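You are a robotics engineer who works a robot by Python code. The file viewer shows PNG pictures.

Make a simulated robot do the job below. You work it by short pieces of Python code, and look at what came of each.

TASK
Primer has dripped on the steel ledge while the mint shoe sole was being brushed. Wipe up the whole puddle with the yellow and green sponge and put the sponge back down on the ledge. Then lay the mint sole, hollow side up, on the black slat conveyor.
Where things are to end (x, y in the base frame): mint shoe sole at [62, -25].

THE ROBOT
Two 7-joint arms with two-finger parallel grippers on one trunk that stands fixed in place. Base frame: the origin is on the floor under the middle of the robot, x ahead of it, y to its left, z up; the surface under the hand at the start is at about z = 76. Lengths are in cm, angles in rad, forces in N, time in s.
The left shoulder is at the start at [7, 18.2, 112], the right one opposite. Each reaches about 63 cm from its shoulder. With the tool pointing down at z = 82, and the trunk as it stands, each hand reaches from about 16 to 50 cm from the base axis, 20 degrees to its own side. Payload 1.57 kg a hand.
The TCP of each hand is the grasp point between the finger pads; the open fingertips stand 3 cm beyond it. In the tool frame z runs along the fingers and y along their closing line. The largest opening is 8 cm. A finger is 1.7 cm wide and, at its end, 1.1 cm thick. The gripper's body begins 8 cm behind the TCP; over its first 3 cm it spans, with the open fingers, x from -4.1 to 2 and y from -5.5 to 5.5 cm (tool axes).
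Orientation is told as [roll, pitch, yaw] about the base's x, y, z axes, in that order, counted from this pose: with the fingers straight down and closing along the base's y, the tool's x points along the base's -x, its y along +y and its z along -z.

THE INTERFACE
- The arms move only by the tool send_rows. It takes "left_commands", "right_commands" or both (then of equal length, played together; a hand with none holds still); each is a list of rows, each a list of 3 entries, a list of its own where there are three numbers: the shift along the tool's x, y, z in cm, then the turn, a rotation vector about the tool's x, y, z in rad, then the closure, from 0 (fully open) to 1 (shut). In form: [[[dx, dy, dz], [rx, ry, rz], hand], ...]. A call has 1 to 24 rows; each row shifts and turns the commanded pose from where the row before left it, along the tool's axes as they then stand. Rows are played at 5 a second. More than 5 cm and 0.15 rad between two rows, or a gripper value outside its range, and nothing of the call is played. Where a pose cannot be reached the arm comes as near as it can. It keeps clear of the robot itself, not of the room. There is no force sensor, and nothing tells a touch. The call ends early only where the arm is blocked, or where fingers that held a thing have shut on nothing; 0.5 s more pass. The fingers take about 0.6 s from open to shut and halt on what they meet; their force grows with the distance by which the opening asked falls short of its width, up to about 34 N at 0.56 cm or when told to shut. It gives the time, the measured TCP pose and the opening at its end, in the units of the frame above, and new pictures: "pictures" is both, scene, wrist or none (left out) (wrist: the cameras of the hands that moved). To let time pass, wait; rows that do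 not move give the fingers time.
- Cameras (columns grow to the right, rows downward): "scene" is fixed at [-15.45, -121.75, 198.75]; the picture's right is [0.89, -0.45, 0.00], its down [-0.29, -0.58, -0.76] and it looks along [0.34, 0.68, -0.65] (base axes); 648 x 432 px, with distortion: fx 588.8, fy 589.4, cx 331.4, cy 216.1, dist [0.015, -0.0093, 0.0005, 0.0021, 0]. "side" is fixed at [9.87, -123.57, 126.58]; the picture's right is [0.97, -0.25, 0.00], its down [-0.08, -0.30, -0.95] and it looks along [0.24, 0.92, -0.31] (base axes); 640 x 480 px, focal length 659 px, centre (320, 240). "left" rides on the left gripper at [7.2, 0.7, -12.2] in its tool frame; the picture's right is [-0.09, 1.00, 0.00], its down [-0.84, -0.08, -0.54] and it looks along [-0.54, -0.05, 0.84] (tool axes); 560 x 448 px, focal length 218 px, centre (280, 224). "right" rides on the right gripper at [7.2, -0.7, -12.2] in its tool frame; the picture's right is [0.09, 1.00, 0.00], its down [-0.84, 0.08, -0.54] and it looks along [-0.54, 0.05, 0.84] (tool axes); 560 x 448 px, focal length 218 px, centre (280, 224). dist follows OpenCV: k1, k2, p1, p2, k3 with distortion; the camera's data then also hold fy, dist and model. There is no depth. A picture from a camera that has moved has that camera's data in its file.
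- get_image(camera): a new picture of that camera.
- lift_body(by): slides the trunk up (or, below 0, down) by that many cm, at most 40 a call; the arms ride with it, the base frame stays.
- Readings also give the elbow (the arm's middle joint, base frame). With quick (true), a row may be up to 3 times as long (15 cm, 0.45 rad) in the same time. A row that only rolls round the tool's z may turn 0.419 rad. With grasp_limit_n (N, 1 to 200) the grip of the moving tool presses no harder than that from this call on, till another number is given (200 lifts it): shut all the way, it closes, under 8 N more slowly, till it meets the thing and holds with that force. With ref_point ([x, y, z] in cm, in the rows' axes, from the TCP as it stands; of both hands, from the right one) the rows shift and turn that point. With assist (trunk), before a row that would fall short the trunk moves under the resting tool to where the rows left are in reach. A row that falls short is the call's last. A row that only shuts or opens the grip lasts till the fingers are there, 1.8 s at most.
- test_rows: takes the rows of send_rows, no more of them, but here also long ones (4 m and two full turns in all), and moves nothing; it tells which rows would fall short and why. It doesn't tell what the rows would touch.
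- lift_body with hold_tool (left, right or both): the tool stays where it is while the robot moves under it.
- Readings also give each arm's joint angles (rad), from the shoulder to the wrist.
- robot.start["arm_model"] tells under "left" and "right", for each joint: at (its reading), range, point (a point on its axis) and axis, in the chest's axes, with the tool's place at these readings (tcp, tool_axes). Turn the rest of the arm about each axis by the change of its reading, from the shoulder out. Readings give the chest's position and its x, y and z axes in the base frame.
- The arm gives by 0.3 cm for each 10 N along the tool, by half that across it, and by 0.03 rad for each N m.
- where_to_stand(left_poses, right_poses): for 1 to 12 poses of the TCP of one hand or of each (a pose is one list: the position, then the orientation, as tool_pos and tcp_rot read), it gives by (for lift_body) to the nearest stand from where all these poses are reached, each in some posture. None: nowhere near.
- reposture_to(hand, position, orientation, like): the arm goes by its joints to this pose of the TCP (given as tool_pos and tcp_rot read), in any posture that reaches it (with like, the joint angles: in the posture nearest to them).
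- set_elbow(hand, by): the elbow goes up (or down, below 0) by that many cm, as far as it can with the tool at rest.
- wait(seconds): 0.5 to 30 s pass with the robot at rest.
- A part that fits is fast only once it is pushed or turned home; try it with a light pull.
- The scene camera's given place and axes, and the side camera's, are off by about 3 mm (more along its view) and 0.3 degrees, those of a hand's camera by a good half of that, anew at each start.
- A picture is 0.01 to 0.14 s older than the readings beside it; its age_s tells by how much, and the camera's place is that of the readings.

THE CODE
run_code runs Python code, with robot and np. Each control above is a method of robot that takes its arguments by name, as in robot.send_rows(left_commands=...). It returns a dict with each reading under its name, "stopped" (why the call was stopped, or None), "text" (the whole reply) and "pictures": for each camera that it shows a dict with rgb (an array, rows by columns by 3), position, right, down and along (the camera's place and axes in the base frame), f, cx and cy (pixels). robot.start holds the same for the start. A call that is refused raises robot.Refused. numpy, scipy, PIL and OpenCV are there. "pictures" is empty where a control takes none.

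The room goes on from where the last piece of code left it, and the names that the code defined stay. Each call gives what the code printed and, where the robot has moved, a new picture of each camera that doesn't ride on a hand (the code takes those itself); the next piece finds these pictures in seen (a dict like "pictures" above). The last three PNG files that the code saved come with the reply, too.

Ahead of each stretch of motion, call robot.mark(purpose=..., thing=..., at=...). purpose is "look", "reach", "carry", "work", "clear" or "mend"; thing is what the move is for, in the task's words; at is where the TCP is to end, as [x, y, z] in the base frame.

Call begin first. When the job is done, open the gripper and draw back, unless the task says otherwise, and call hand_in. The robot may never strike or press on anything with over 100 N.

Request:
begin()

```text
The code runs in /workdir/runs/start0.
time: 0.0
left_tool_pos: [41.05, 32.13, 103.53]
left_tcp_rot: [0.0, -0.001, 0.002]
left_opening: 7.99
left_joint angles: [1.922, 0.873, -1.559, 1.049, 1.63, -1.927, 0.19]
left_elbow: [21.56, 33.6, 117.29]
right_tool_pos: [27.84, -21.96, 99.21]
right_tcp_rot: [0.001, 0.001, 0.001]
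right_opening: 7.98
right_joint angles: [-0.318, 2.162, 0.52, 2.241, -1.042, 1.333, -2.288]
right_elbow: [12.77, -35.54, 123.63]
trunk travel left (down, up): [-75.8, 18.2]
chest position: [0.18, 0.09, 112.0]
chest axes: [[1.0, -0.0002, -0.0024], [0.0002, 1.0, -0.0002], [0.0024, 0.0002, 1.0]]
at 0 s; pictures: scene, side
```

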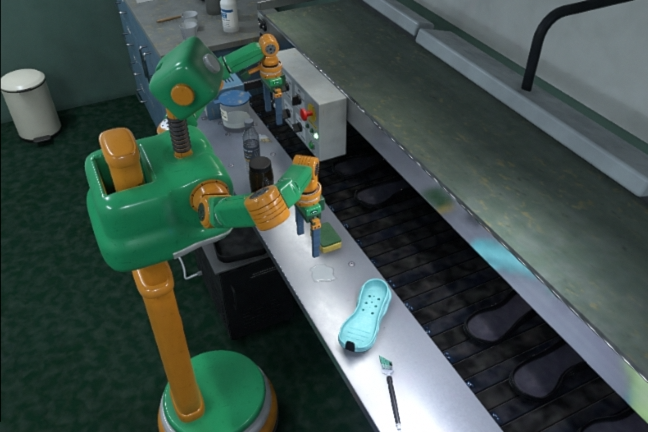

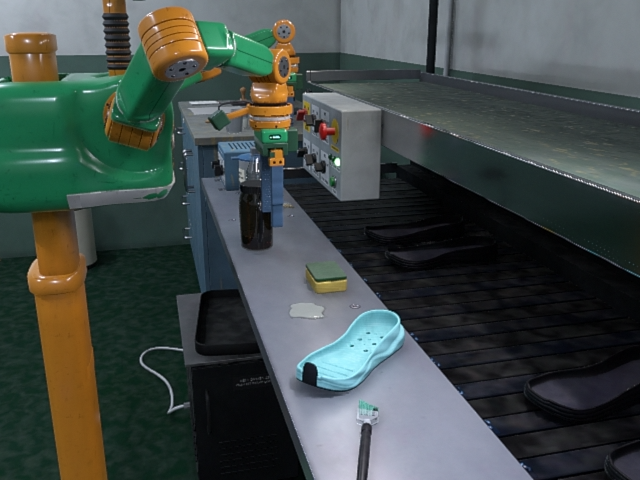

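```python
import numpy as np, cv2
from PIL import Image
print(robot.start.keys())
print(robot.start['arm_model'])
P={}
for c in ['scene','side','left','right']:
    r=robot.get_image(camera=c)
    P[c]=r['pictures'][c]
    print(c,{k:v for k,v in P[c].items() if k!='rgb'})
    Image.fromarray(P[c]['rgb']).save(f'{c}0.png')
def crop(p,box,s,name):
    im=Image.fromarray(p['rgb']).crop(box)
    im=im.resize((im.width*s,im.height*s),Image.BICUBIC); im.save(name)
crop(P['scene'],(280,200,420,380),6,'a.png')
crop(P['side'],(270,240,430,420),6,'b.png')
crop(P['right'],(0,0,560,448),2,'c.png')
```

```text
dict_keys(['stopped', 'text', 'time', 'left_tool_pos', 'left_tcp_rot', 'left_opening', 'left_joint angles', 'left_elbow', 'right_tool_pos', 'right_tcp_rot', 'right_opening', 'right_joint angles', 'right_elbow', 'trunk travel left (down, up)', 'chest position', 'chest axes', 'pictures', 'arm_model'])
{'left': {'at': [1.92248, 0.87284, -1.55788, 1.04912, 1.62961, -1.92667, 0.19076], 'range': [[-1.15192, 2.96706], [-0.40143, 2.56563], [-2.56563, 2.56563], [0.03491, 2.51327], [-2.86234, 2.86234], [-2.00713, 2.00713], [-3.00197, 3.00197]], 'point': [[6.74, 12.95, 0.0], [6.74, 18.18, 0.0], [10.69, 23.2, 1.46], [21.5, 33.47, 5.49], [27.81, 34.54, 7.88], [40.41, 32.14, 12.7], [40.43, 32.14, 7.2]], 'axis': [[0.0, -1.0, -0.0002], [-0.3467, -0.0002, 0.938], [-0.6028, -0.7661, -0.2229], [0.3559, -0.0081, -0.9345], [-0.9195, 0.1754, -0.3517], [-0.1874, -0.9823, 0.0001], [-0.0034, 0.0007, 1.0]], 'slides': [False, False, False, False, False, False, False], 'tcp': [40.48, 32.12, -8.3], 'tool_axes': [[-1.0, -0.0023, -0.0034], [-0.0023, 1.0, -0.0007], [0.0034, -0.0007, -1.0]]}, 'right': {'at': [-0.31713, 2.16211, 0.52098, 2.24065, -1.04196, 1.33413, -2.2876], 'range': [[-1.15192, 2.96706], [-0.40143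, 2.56563], [-2.56563, 2.56563], [0.03491, 2.51327], [-2.86234, 2.86234], [-2.00713, 2.00713], [-3.00197, 3.00197]], 'point': [[6.74, -13.01, -0.01], [6.74, -18.23, -0.01], [7.87, -23.67, 3.46], [12.64, -35.74, 11.84], [18.39, -32.09, 11.45], [27.16, -22.04, 8.28], [27.18, -22.03, 2.78]], 'axis': [[0.0, -1.0, -0.0002], [-0.9509, -0.0001, 0.3096], [0.1726, -0.8304, 0.5298], [-0.2503, 0.4833, 0.8389], [0.6396, 0.733, -0.2314], [-0.7538, 0.6571, -0.0021], [0.0037, 0.001, -1.0]], 'slides': [False, False, False, False, False, False, False], 'tcp': [27.24, -22.02, -12.72], 'tool_axes': [[-1.0, 0.0002, -0.0037], [0.0002, 1.0, 0.001], [0.0037, 0.001, -1.0]]}}
scene {'position': array([ -15.45, -121.75,  198.75]), 'right': array([ 0.8939, -0.4483,  0.    ]), 'down': array([-0.2912, -0.5807, -0.7602]), 'along': array([ 0.3408,  0.6796, -0.6497]), 'f': 588.8, 'cx': 331.4, 'cy': 216.1, 'fy': 589.4, 'dist': array([ 0.015 , -0.0093,  0.0005,  0.0021,  0.    ]), 'model': 'radial', 'age_s': 0.025}
side {'position': array([   9.87, -123.57,  126.58]), 'right': array([ 0.9684, -0.2493,  0.    ]), 'down': array([-0.0782, -0.3036, -0.9496]), 'along': array([ 0.2368,  0.9196, -0.3135]), 'f': 659.4, 'cx': 320.0, 'cy': 240.0, 'age_s': 0.052}
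left {'position': array([ 33.82,  32.87, 115.67]), 'right': array([ 0.089 ,  0.996 , -0.0013]), 'down': array([ 0.8372, -0.0741,  0.5418]), 'along': array([ 0.5396, -0.0493, -0.8405]), 'f': 217.7, 'cx': 280.0, 'cy': 224.0, 'age_s': 0.05}
right {'position': array([ 20.57, -22.46, 111.39]), 'right': array([-0.0911,  0.9959,  0.0019]), 'down': array([0.8381, 0.0757, 0.5403]), 'along': array([ 0.5378,  0.0508, -0.8415]), 'f': 217.7, 'cx': 280.0, 'cy': 224.0, 'age_s': 0.042}
at 0 s; pictures: a.png, b.png, c.png
```

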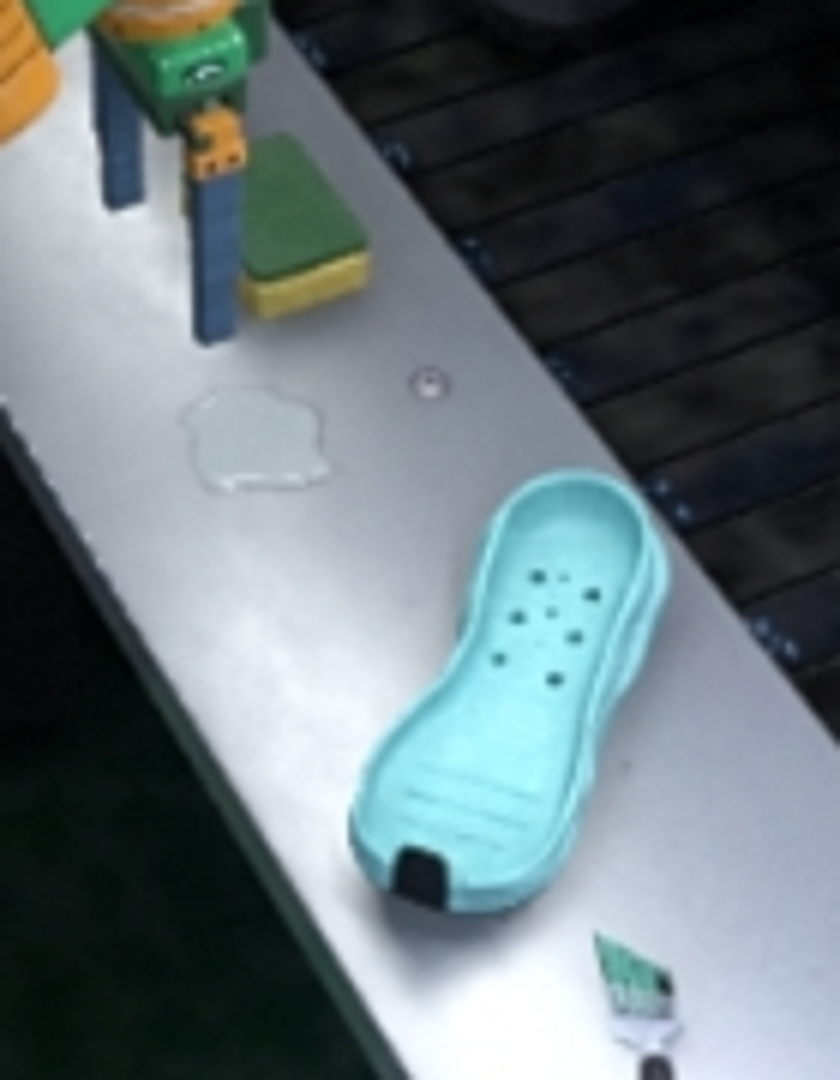

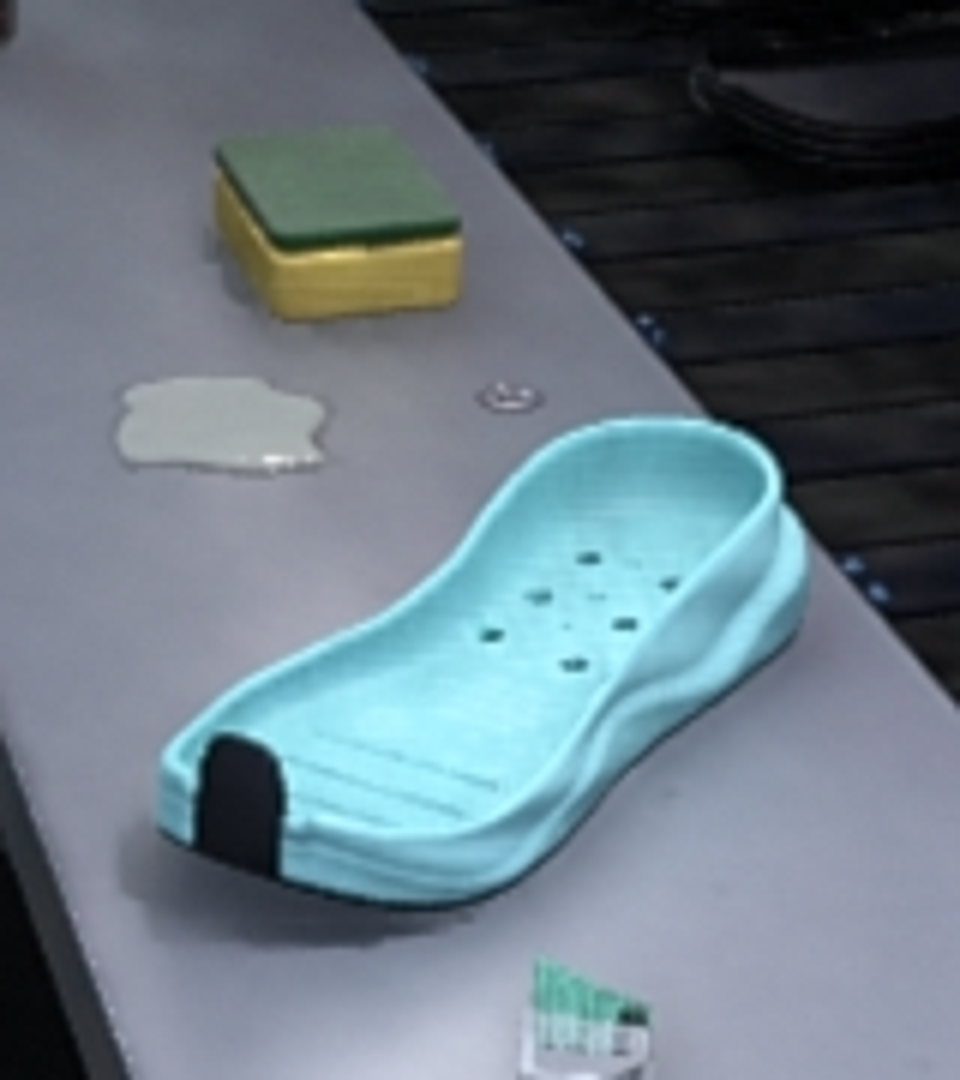

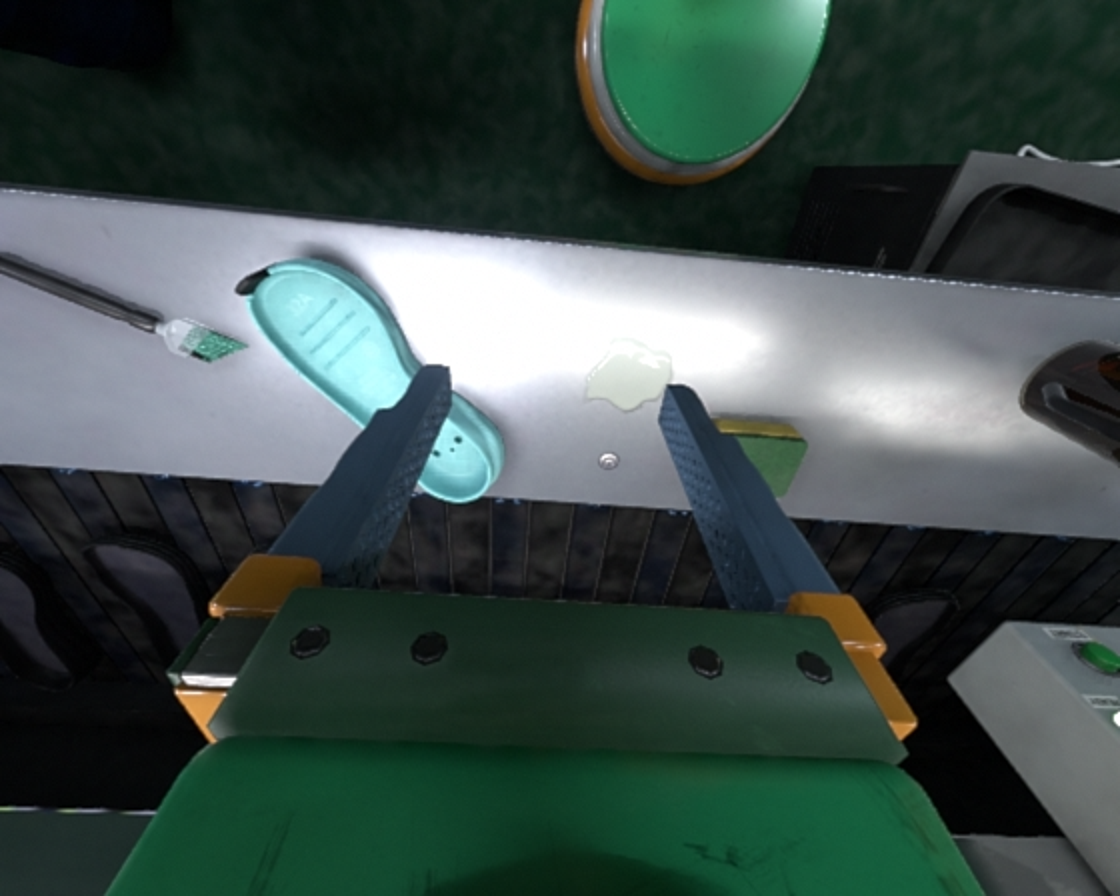

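```python
def ray(p,u,v):
    if 'dist' in p:
        K=np.array([[p['f'],0,p['cx']],[0,p['fy'],p['cy']],[0,0,1]])
        x,y=cv2.undistortPoints(np.array([[[u,v]]],float),K,p['dist'])[0,0]
    else:
        x=(u-p['cx'])/p['f'];y=(v-p['cy'])/p['f']
    d=p['right']*x+p['down']*y+p['along']
    return np.array(p['position'],float),d/np.linalg.norm(d)
def onz(p,u,v,z):
    o,d=ray(p,u,v);return o+d*(z-o[2])/d[2]
def tri(*obs):
    A=np.zeros((3,3));b=np.zeros(3);R=[]
    for p,u,v in obs:
        o,d=ray(p,u,v);M=np.eye(3)-np.outer(d,d);A+=M;b+=M@o;R.append((o,M))
    X=np.linalg.solve(A,b)
    return X.round(2),[round(float(np.linalg.norm(M@(X-o))),2) for o,M in R]
def proj(p,X):
    d=np.array(X,float)-p['position']
    x,y,z=d@p['right'],d@p['down'],d@p['along']
    x/=z;y/=z
    if 'dist' in p:
        k1,k2,p1,p2,k3=p['dist'];r=x*x+y*y;k=1+k1*r+k2*r*r
        x,y=x*k+2*p1*x*y+p2*(r+2*x*x),y*k+p1*(r+2*y*y)+2*p2*x*y
    return np.array([p['cx']+p['f']*x,p['cy']+p.get('fy',p['f'])*y])
sc=lambda u,v:(P['scene'],280+(u+.5)/6-.5,200+(v+.5)/6-.5)
sd=lambda u,v:(P['side'],270+(u+.5)/6-.5,240+(v+.5)/6-.5)
rt=lambda u,v:(P['right'],(u+.5)/2-.5,(v+.5)/2-.5)
print('screw',tri(sc(429,384),sd(510,396),rt(609,461)),tri(sc(429,384),sd(510,396)))
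print('sponge near right top',tri(sc(369,243),sd(462,220)))
print('sponge near left top',tri(sc(252,277),sd(277,240)))
print('sponge far right top',tri(sc(293,131),sd(390,125),rt(783,497)))
print('sponge far left top',tri(sd(215,143),rt(808,440)))
print('sponge near left bottom',tri(sc(258,320),sd(280,322)))
print('sponge near right bottom',tri(sc(369,285),sd(461,302)))
print('tab top',tri(sc(421,848),sd(240,736),rt(238,290)))
print('brush tip',tri(sc(596,933),sd(537,958),rt(248,346)))
for a,b in [((538,577),(589,557)),((517,617),(539,597)),((499,659),(491,635)),((555,680),(574,664)),((574,637),(625,624)),((592,595),(671,583))]:
    print('hole',tri(sc(*a),sd(*b)))
print('pud corner',tri(sc(330,475),sd(322,463),rt(586,398)))
def gam(p,box,s,name,g=0.5):
    a=(255*(p['rgb']/255.)**g).astype(np.uint8)
    im=Image.fromarray(a).crop(box)
    im=im.resize((im.width*s,im.height*s),Image.BICUBIC); im.save(name)
gam(P['scene'],(250,0,648,432),3,'a.png')
gam(P['side'],(240,40,640,480),3,'b.png')
gam(P['left'],(0,0,560,448),2,'c.png',0.7)
```

```text
screw (array([ 44.3 , -15.4 ,  76.21]), [0.13, 0.11, 0.2]) (array([ 44.47, -15.16,  76.11]), [0.02, 0.02])
sponge near right top (array([45.03, -7.73, 79.12]), [0.07, 0.07])
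sponge near left top (array([38.96, -6.92, 78.69]), [0.09, 0.09])
sponge far right top (array([45.08,  1.22, 79.2 ]), [0.22, 0.11, 0.33])
sponge far left top (array([38.6 ,  0.89, 79.21]), [0.24, 0.24])
sponge near left bottom (array([39.04, -7.24, 75.94]), [0.02, 0.02])
sponge near right bottom (array([45.05, -7.72, 76.21]), [0.05, 0.05])
tab top (array([ 29.13, -43.11,  81.24]), [0.1, 0.09, 0.15])
brush tip (array([ 35.23, -46.99,  76.55]), [0.07, 0.03, 0.08])
hole (array([ 42.22, -29.73,  77.8 ]), [0.02, 0.02])
hole (array([ 40.32, -31.18,  77.53]), [0.02, 0.02])
hole (array([ 38.41, -32.96,  77.51]), [0.02, 0.02])
hole (array([ 40.02, -35.16,  77.56]), [0.03, 0.03])
hole (array([ 42.01, -33.4 ,  77.59]), [0.01, 0.01])
hole (array([ 43.9 , -31.73,  77.76]), [0.01, 0.01])
pud corner (array([ 37.46, -18.52,  76.17]), [0.12, 0.07, 0.06])
at 0 s; pictures: a.png, b.png, c.png
```

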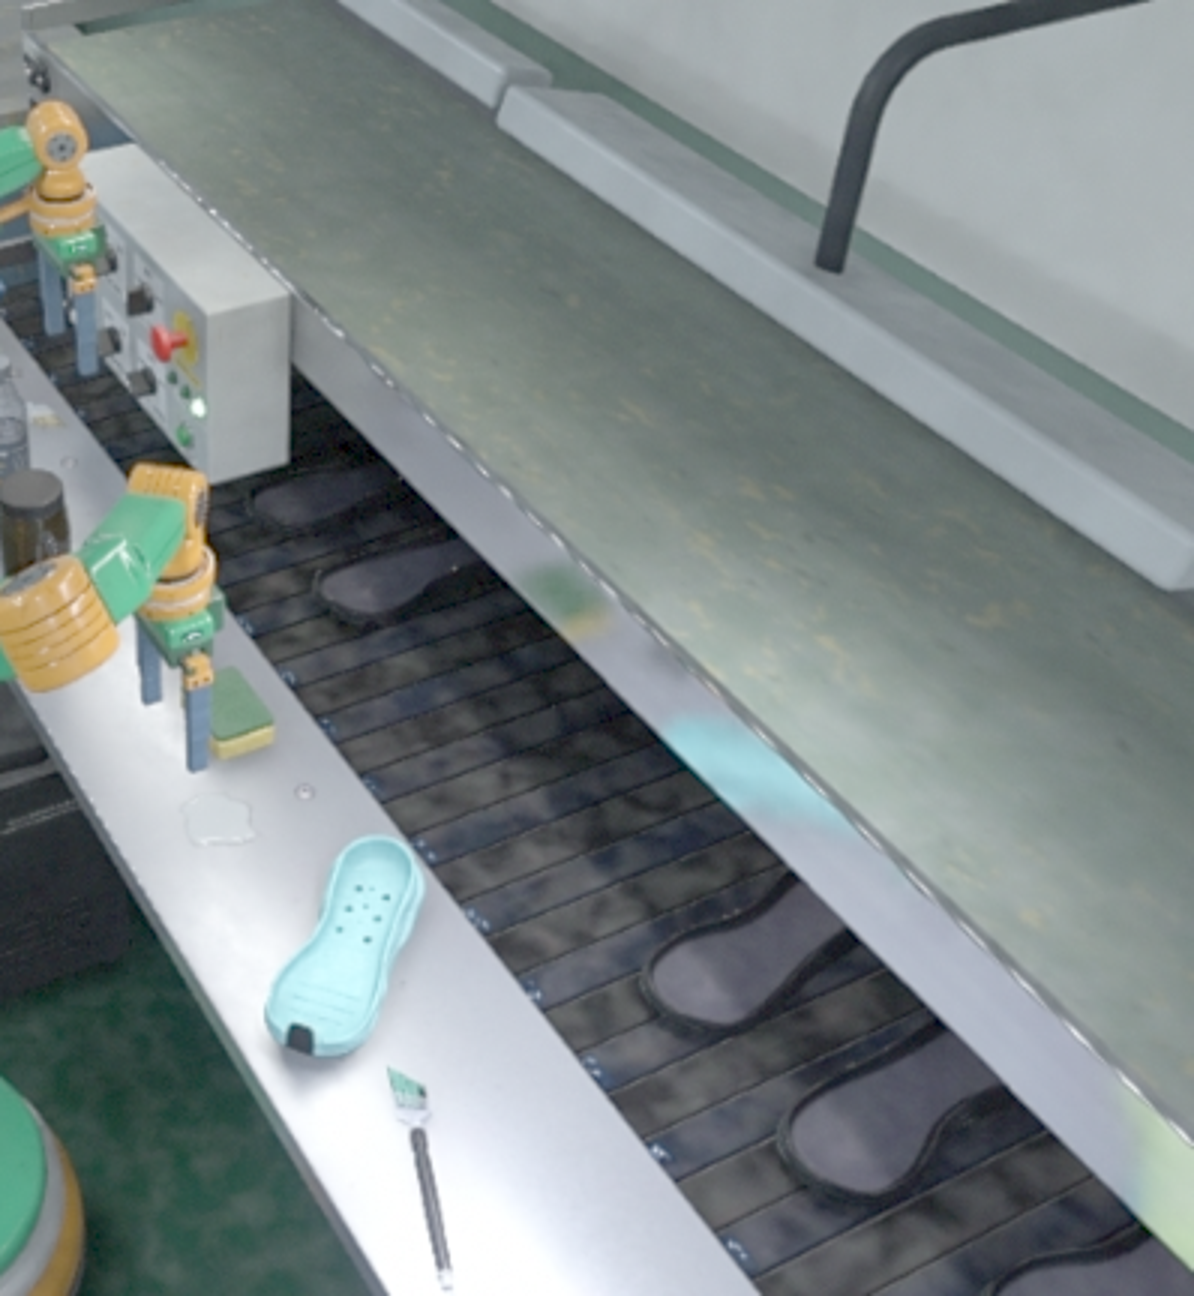

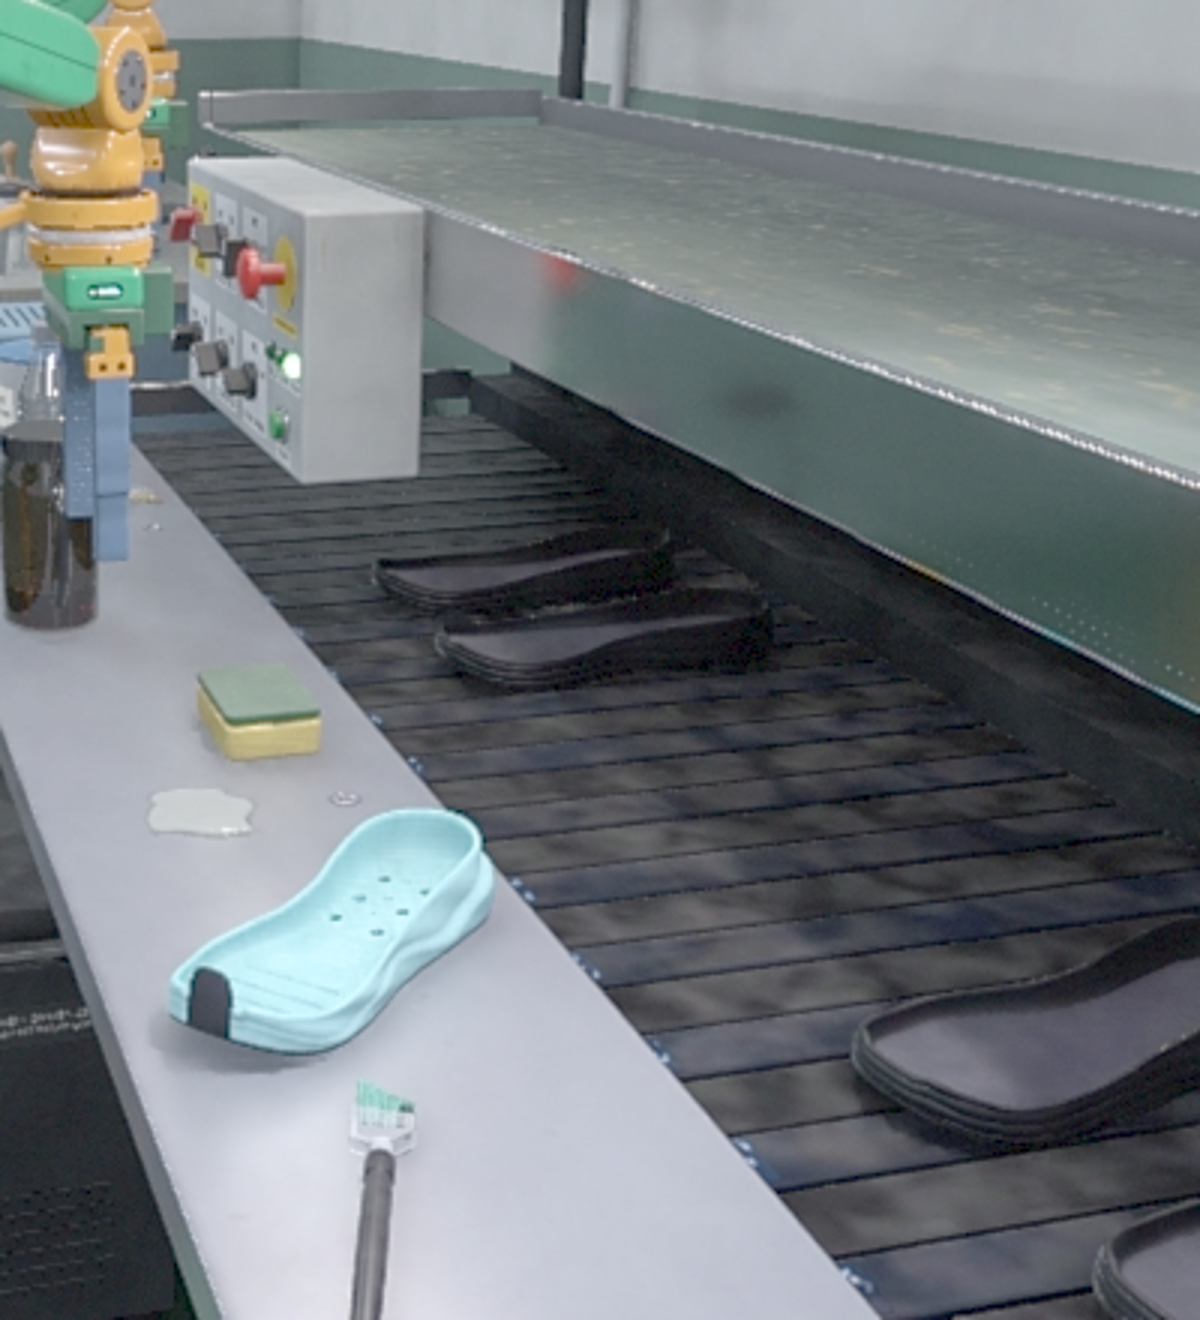

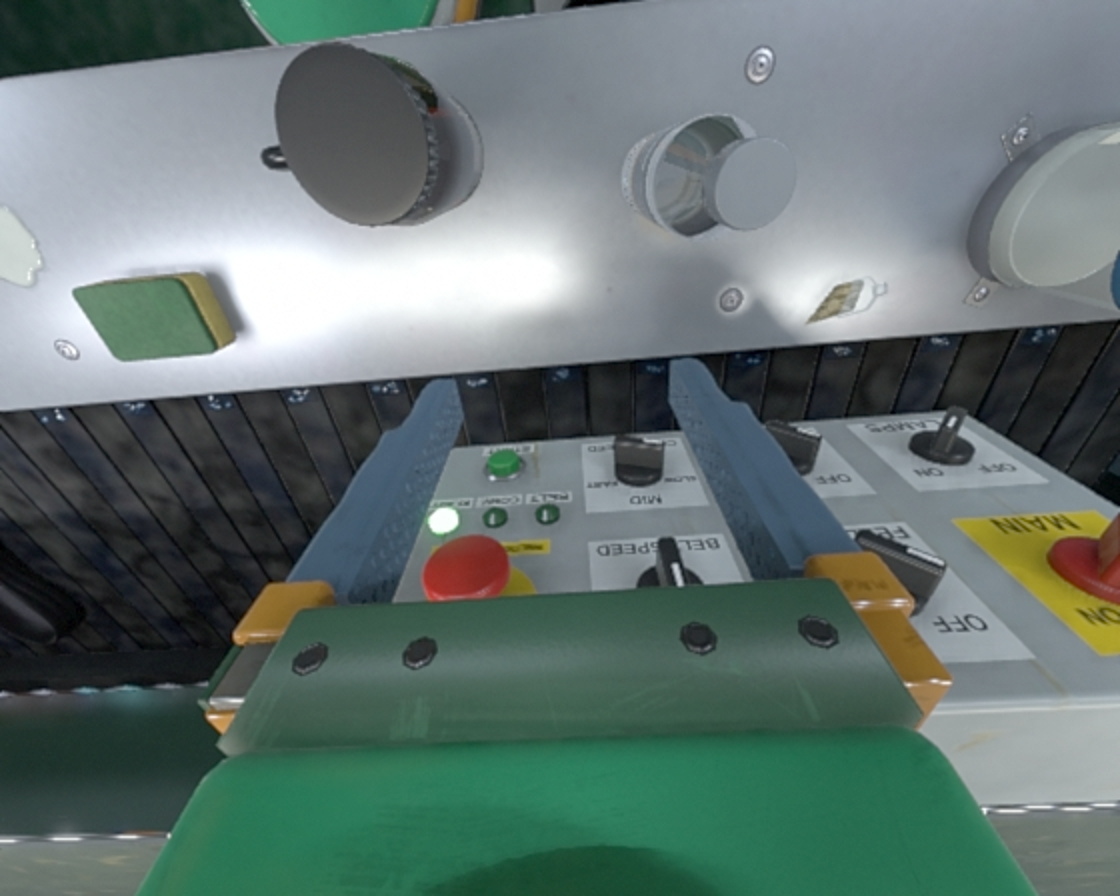

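```python
sc3=lambda u,v:(P['scene'],250+(u+.5)/3-.5,(v+.5)/3-.5)
sd3=lambda u,v:(P['side'],240+(u+.5)/3-.5,40+(v+.5)/3-.5)
lf=lambda u,v:(P['left'],(u+.5)/2-.5,(v+.5)/2-.5)
print('box top near front',tri(sc3(207,318),sd3(303,212)))
print('box top near back',tri(sc3(290,293),sd3(424,208)))
print('box bottom near back',tri(sc3(289,461),sd3(417,476)))
print('box bottom near front',tri(sc3(212,482),sd3(303,482),lf(453,447)))
print('screw',tri(sc(429,384),sd(510,396),rt(609,461),lf(67,350)))
# deck edges with x assumed
def onx(p,u,v,x):
    o,d=ray(p,u,v);return (o+d*(x-o[0])/d[0]).round(1)
def line2(a1,a2,b1,b2,ys):
    o1,d1=ray(*a1);_,d2=ray(*a2);n1=np.cross(d1,d2)
    o2,e1=ray(*b1);_,e2=ray(*b2);n2=np.cross(e1,e2)
    return [np.linalg.solve(np.array([n1,n2,[0,1,0]]),[n1@o1,n2@o2,y]).round(1) for y in ys]
print('deck top edge',line2(sc3(380,372),sc3(1075,1033),sd3(640,284),sd3(1190,478),[-60,-25,10]))
print('deck bottom edge',line2(sc3(295,367),sc3(1190,1263),sd3(430,318),sd3(1195,712),[-60,-25,10]))
print('ledge far edge',line2(sc3(230,612),sc3(758,1290),sd3(135,450),sd3(878,1318),[-60,-25,10]))
print('ledge far',onz(*sc3(230,612),76.05),onz(*sc3(758,1290),76.05),onz(*sd3(878,1318),76.05))
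print('ledge near',onz(*sd3(0,730),76.05),onz(*sd3(218,1315),76.05))
# blue rivets
for a,b in [((478,918),(585,965)),((532,990),(660,1050)),((595,1070),(750,1155)),((660,1152),(855,1278)),((424,850),(522,888)),((325,725),(377,720))]:
    print('rivet',tri(sc3(*a),sd3(*b)))
print('black toe',tri(sc3(641,978),sd3(852,1045)), tri(sc3(315,580),sd3(437,642)))
def ortho(p,z,x0,x1,y0,y1,s,g=1):
    # image: columns = -y, rows = -x
    ys=np.arange(y1,y0,-1/s);xs=np.arange(x1,x0,-1/s)
    Y,X=np.meshgrid(ys,xs)
    d=np.stack([X,Y,np.full_like(X,z)],-1)-p['position']
    x,y,zz=d@p['right'],d@p['down'],d@p['along']
    x=x/zz;y=y/zz
    if 'dist' in p:
        k1,k2,p1,p2,k3=p['dist'];r=x*x+y*y;k=1+k1*r+k2*r*r
        x,y=x*k+2*p1*x*y+p2*(r+2*x*x),y*k+p1*(r+2*y*y)+2*p2*x*y
    u=(p['cx']+p['f']*x).astype(np.float32);v=(p['cy']+p.get('fy',p['f'])*y).astype(np.float32)
    u[zz<0]=-10
    im=cv2.remap(np.ascontiguousarray(p['rgb']),u,v,cv2.INTER_CUBIC)
    im=(255*(im/255.)**g).astype(np.uint8)
    ov=im.copy()
    for gx in range(int(np.ceil(x0/5)*5),int(x1)+1,5):
        r=int((x1-gx)*s);cv2.line(ov,(0,r),(im.shape[1],r),(255,0,0),1);cv2.putText(ov,str(gx),(2,r-2),0,0.45,(255,255,0),1)
    for gy in range(int(np.ceil(y0/5)*5),int(y1)+1,5):
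        c=int((y1-gy)*s);cv2.line(ov,(c,0),(c,im.shape[0]),(255,0,0),1);cv2.putText(ov,str(gy),(c+2,12),0,0.45,(255,255,0),1)
    return cv2.addWeighted(im,.5,ov,.5,0)
Image.fromarray(np.vstack([np.hstack([ortho(P[c],76.1,26,52,-24,6,20) for c in cs]) for cs in [('scene','side'),('right','left')]])).save('a.png')
Image.fromarray(np.vstack([np.hstack([ortho(P[c],79.1,32,52,-14,6,28) for c in cs]) for cs in [('scene','side'),('right','left')]])).save('b.png')
Image.fromarray(np.hstack([ortho(P[c],80,24,54,-48,-20,18) for c in ('scene','side','right')])).save('c.png')
```

```text
box top near front (array([ 52.08,  21.6 , 107.63]), [0.01, 0.01])
box top near back (array([ 62.08,  22.51, 107.52]), [0.01, 0.01])
box bottom near back (array([62.39, 22.84, 86.13]), [0.15, 0.15])
box bottom near front (array([52.44, 22.48, 86.3 ]), [0.46, 0.12, 0.57])
screw (array([ 44.31, -15.26,  76.04]), [0.17, 0.18, 0.19, 0.25])
deck top edge [array([ 62.5, -60. , 107.6]), array([ 62.7, -25. , 107.4]), array([ 63. ,  10. , 107.3])]
deck bottom edge [array([ 62.8, -60. ,  98.9]), array([ 62.5, -25. ,  99. ]), array([62.3, 10. , 99.2])]
ledge far edge [array([ 50.8, -60. ,  74.9]), array([ 50.9, -25. ,  74.7]), array([51. , 10. , 74.6])]
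ledge far [50.24102255 12.96439325 76.05      ] [ 50.12539986 -76.49161509  76.05      ] [ 49.84409647 -67.53897353  76.05      ]
ledge near [25.17639457  1.62619287 76.05      ] [ 25.06308667 -60.97613294  76.05      ]
rivet (array([ 52.22, -34.71,  73.7 ]), [0.02, 0.02])
rivet (array([ 52.08, -44.  ,  73.81]), [0.09, 0.09])
rivet (array([ 51.97, -53.6 ,  73.95]), [0.04, 0.04])
rivet (array([ 52.1 , -62.48,  73.75]), [0.02, 0.02])
rivet (array([ 52.3 , -25.15,  73.7 ]), [0.09, 0.09])
rivet (array([ 48.43, -10.92,  79.5 ]), [0.51, 0.51])
black toe (array([ 60.5 , -48.03,  75.21]), [0.06, 0.06]) (array([61.91, 15.39, 74.54]), [0.26, 0.26])
at 0 s; pictures: a.png, b.png, c.png
```

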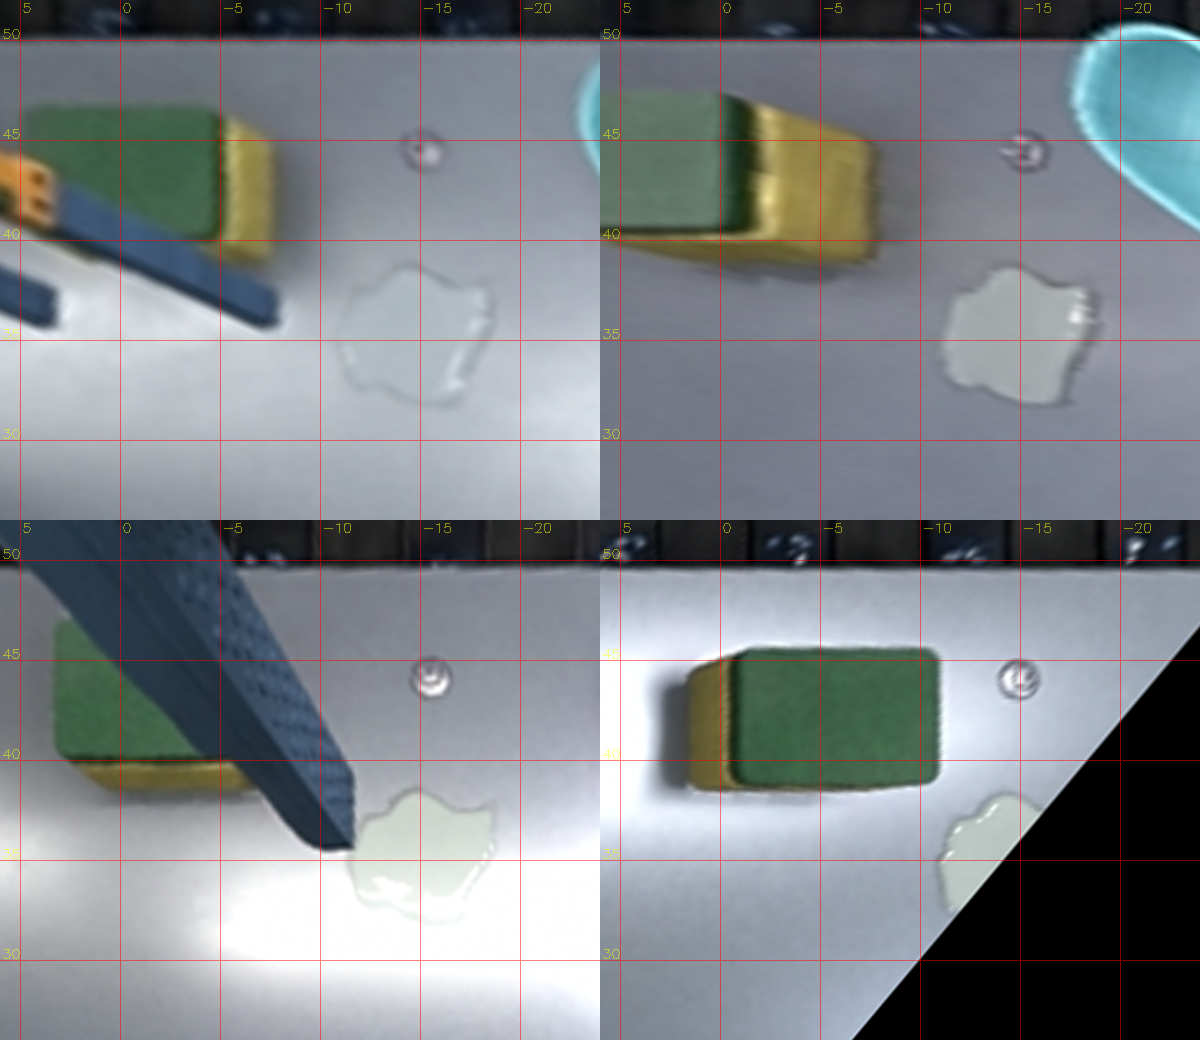

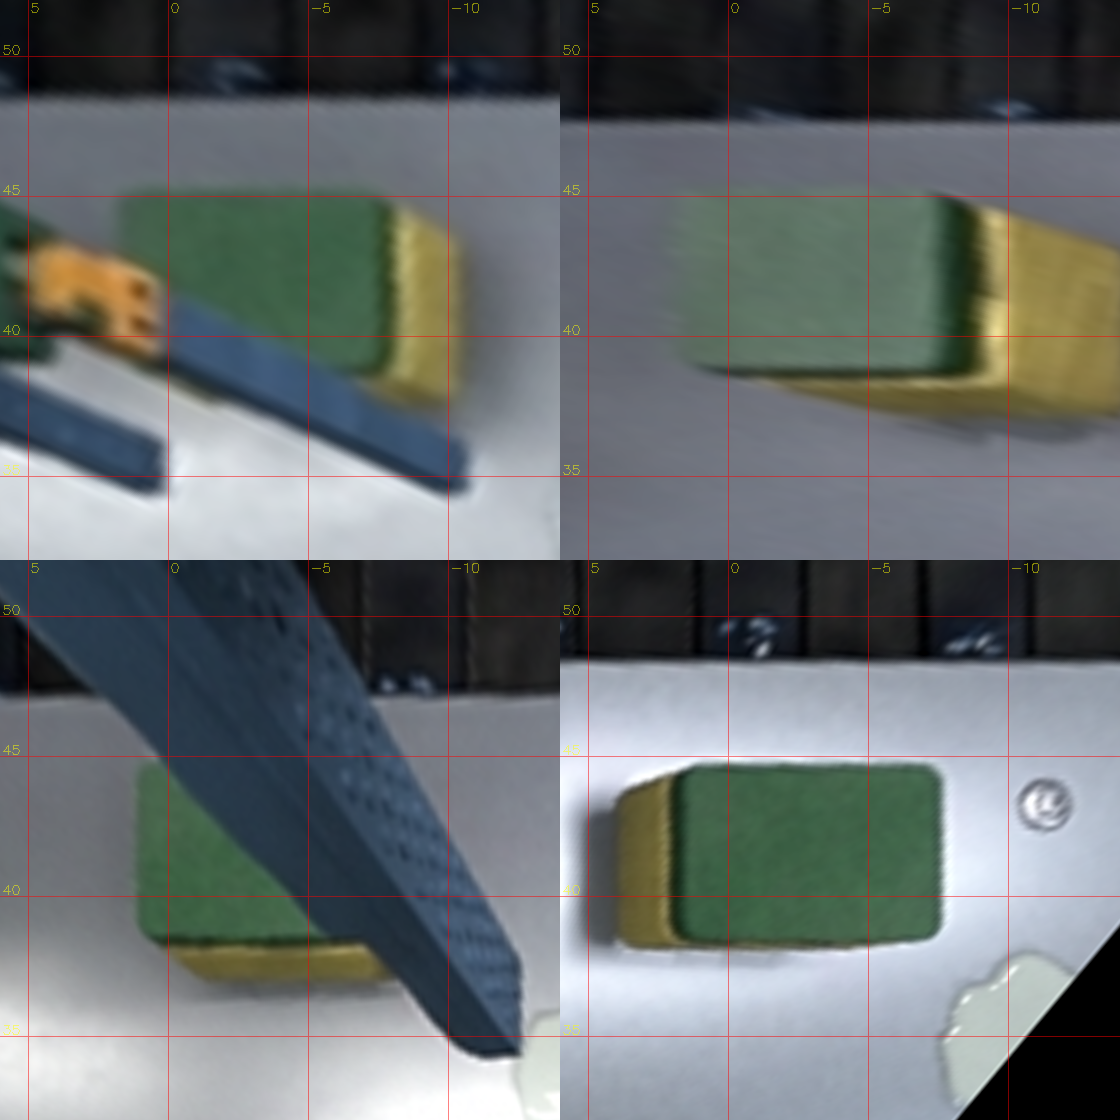

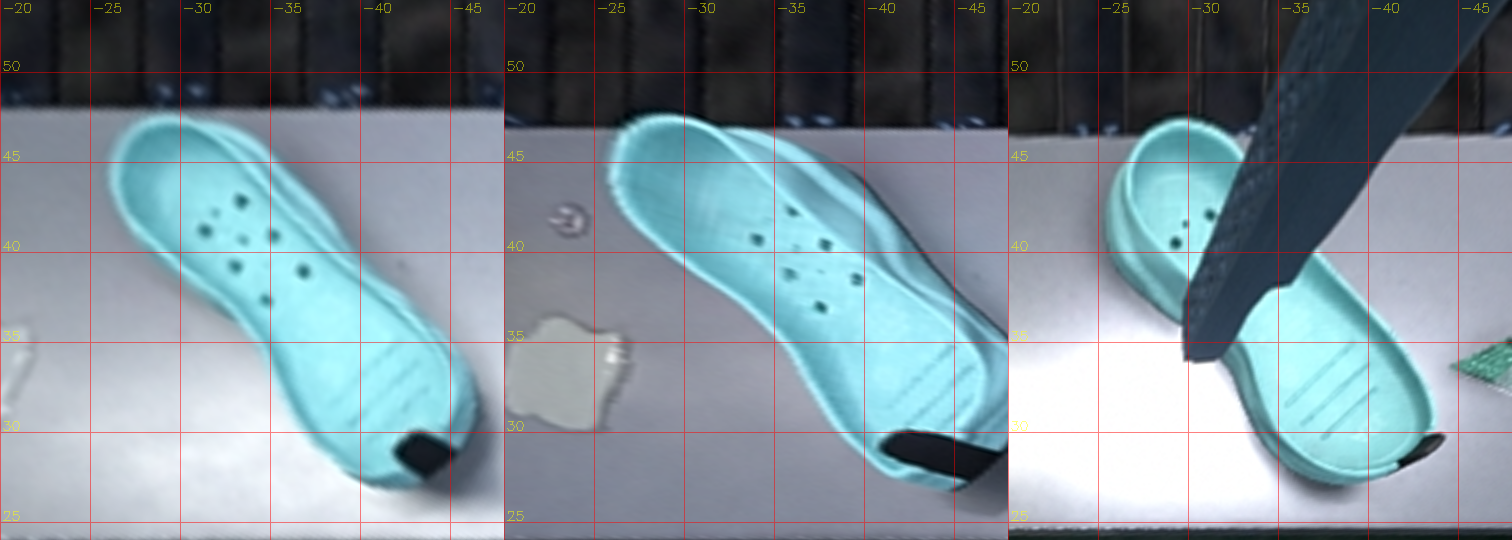

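```python
from scipy.spatial.transform import Rotation as Rot, Slerp
R0=np.diag([-1.,1,-1])
def Rm(rpy): return Rot.from_euler('xyz',rpy).as_matrix()@R0
def rpy(R): return Rot.from_matrix(R@R0.T).as_euler('xyz')
def Rtilt(dirdeg,tiltdeg):  # fingers lean toward dir, camera on the upper side
    return Rm([0,np.radians(tiltdeg),np.radians(dirdeg-180)])
print(Rtilt(0,45).round(2))
for pos,d,t in [((62,-25,76.5),-25,50),((62,-25,76.5),-25,45),((62,-25,76.5),-35,55),((63,-25,76.5),-15,45),((58,-27,78),-38,40),((58,-27,78),-30,35),((56,-26,78),-35,35),((56,-26,78),-35,45),((58,-23,78),35,50)]:
    r=robot.where_to_stand(right_poses=[list(pos)+list(rpy(Rtilt(d,t)))])
    print(pos,d,t,r['text'])
print('dark cap',tri(sc3(30,488),lf(350,132)))
print('dark base',onz(*sd3(50,618),76))
print('clear cap',tri((P['scene'],248.5,121),lf(755,183)))
print('estop',tri(sc3(160,343),sd3(246,273),lf(465,565)))
gam(P['scene'],(200,60,340,220),6,'a.png',0.8)
gam(P['right'],(100,115,270,265),7,'b.png',1.6)
gam(P['side'],(285,295,415,405),9,'c.png',1.6)
```

```text
[[ 0.71  0.    0.71]
 [ 0.   -1.    0.  ]
 [ 0.71 -0.   -0.71]]
(62, -25, 76.5) -25 50 by: None
(62, -25, 76.5) -25 45 by: None
(62, -25, 76.5) -35 55 by: None
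(63, -25, 76.5) -15 45 by: None
(58, -27, 78) -38 40 by: None
(58, -27, 78) -30 35 by: None
(56, -26, 78) -35 35 by: -20.0
(56, -26, 78) -35 45 by: -20.0
(58, -23, 78) 35 50 by: None
dark cap (array([31.92, 23.52, 91.72]), [0.29, 0.29])
dark base [32.29753715 24.40863669 76.        ]
clear cap (array([35.02, 39.87, 96.96]), [0.11, 0.11])
estop (array([ 48.98,  27.2 , 102.21]), [0.38, 0.15, 0.52])
at 0 s; pictures: scene, side, a.png, b.png, c.png
```

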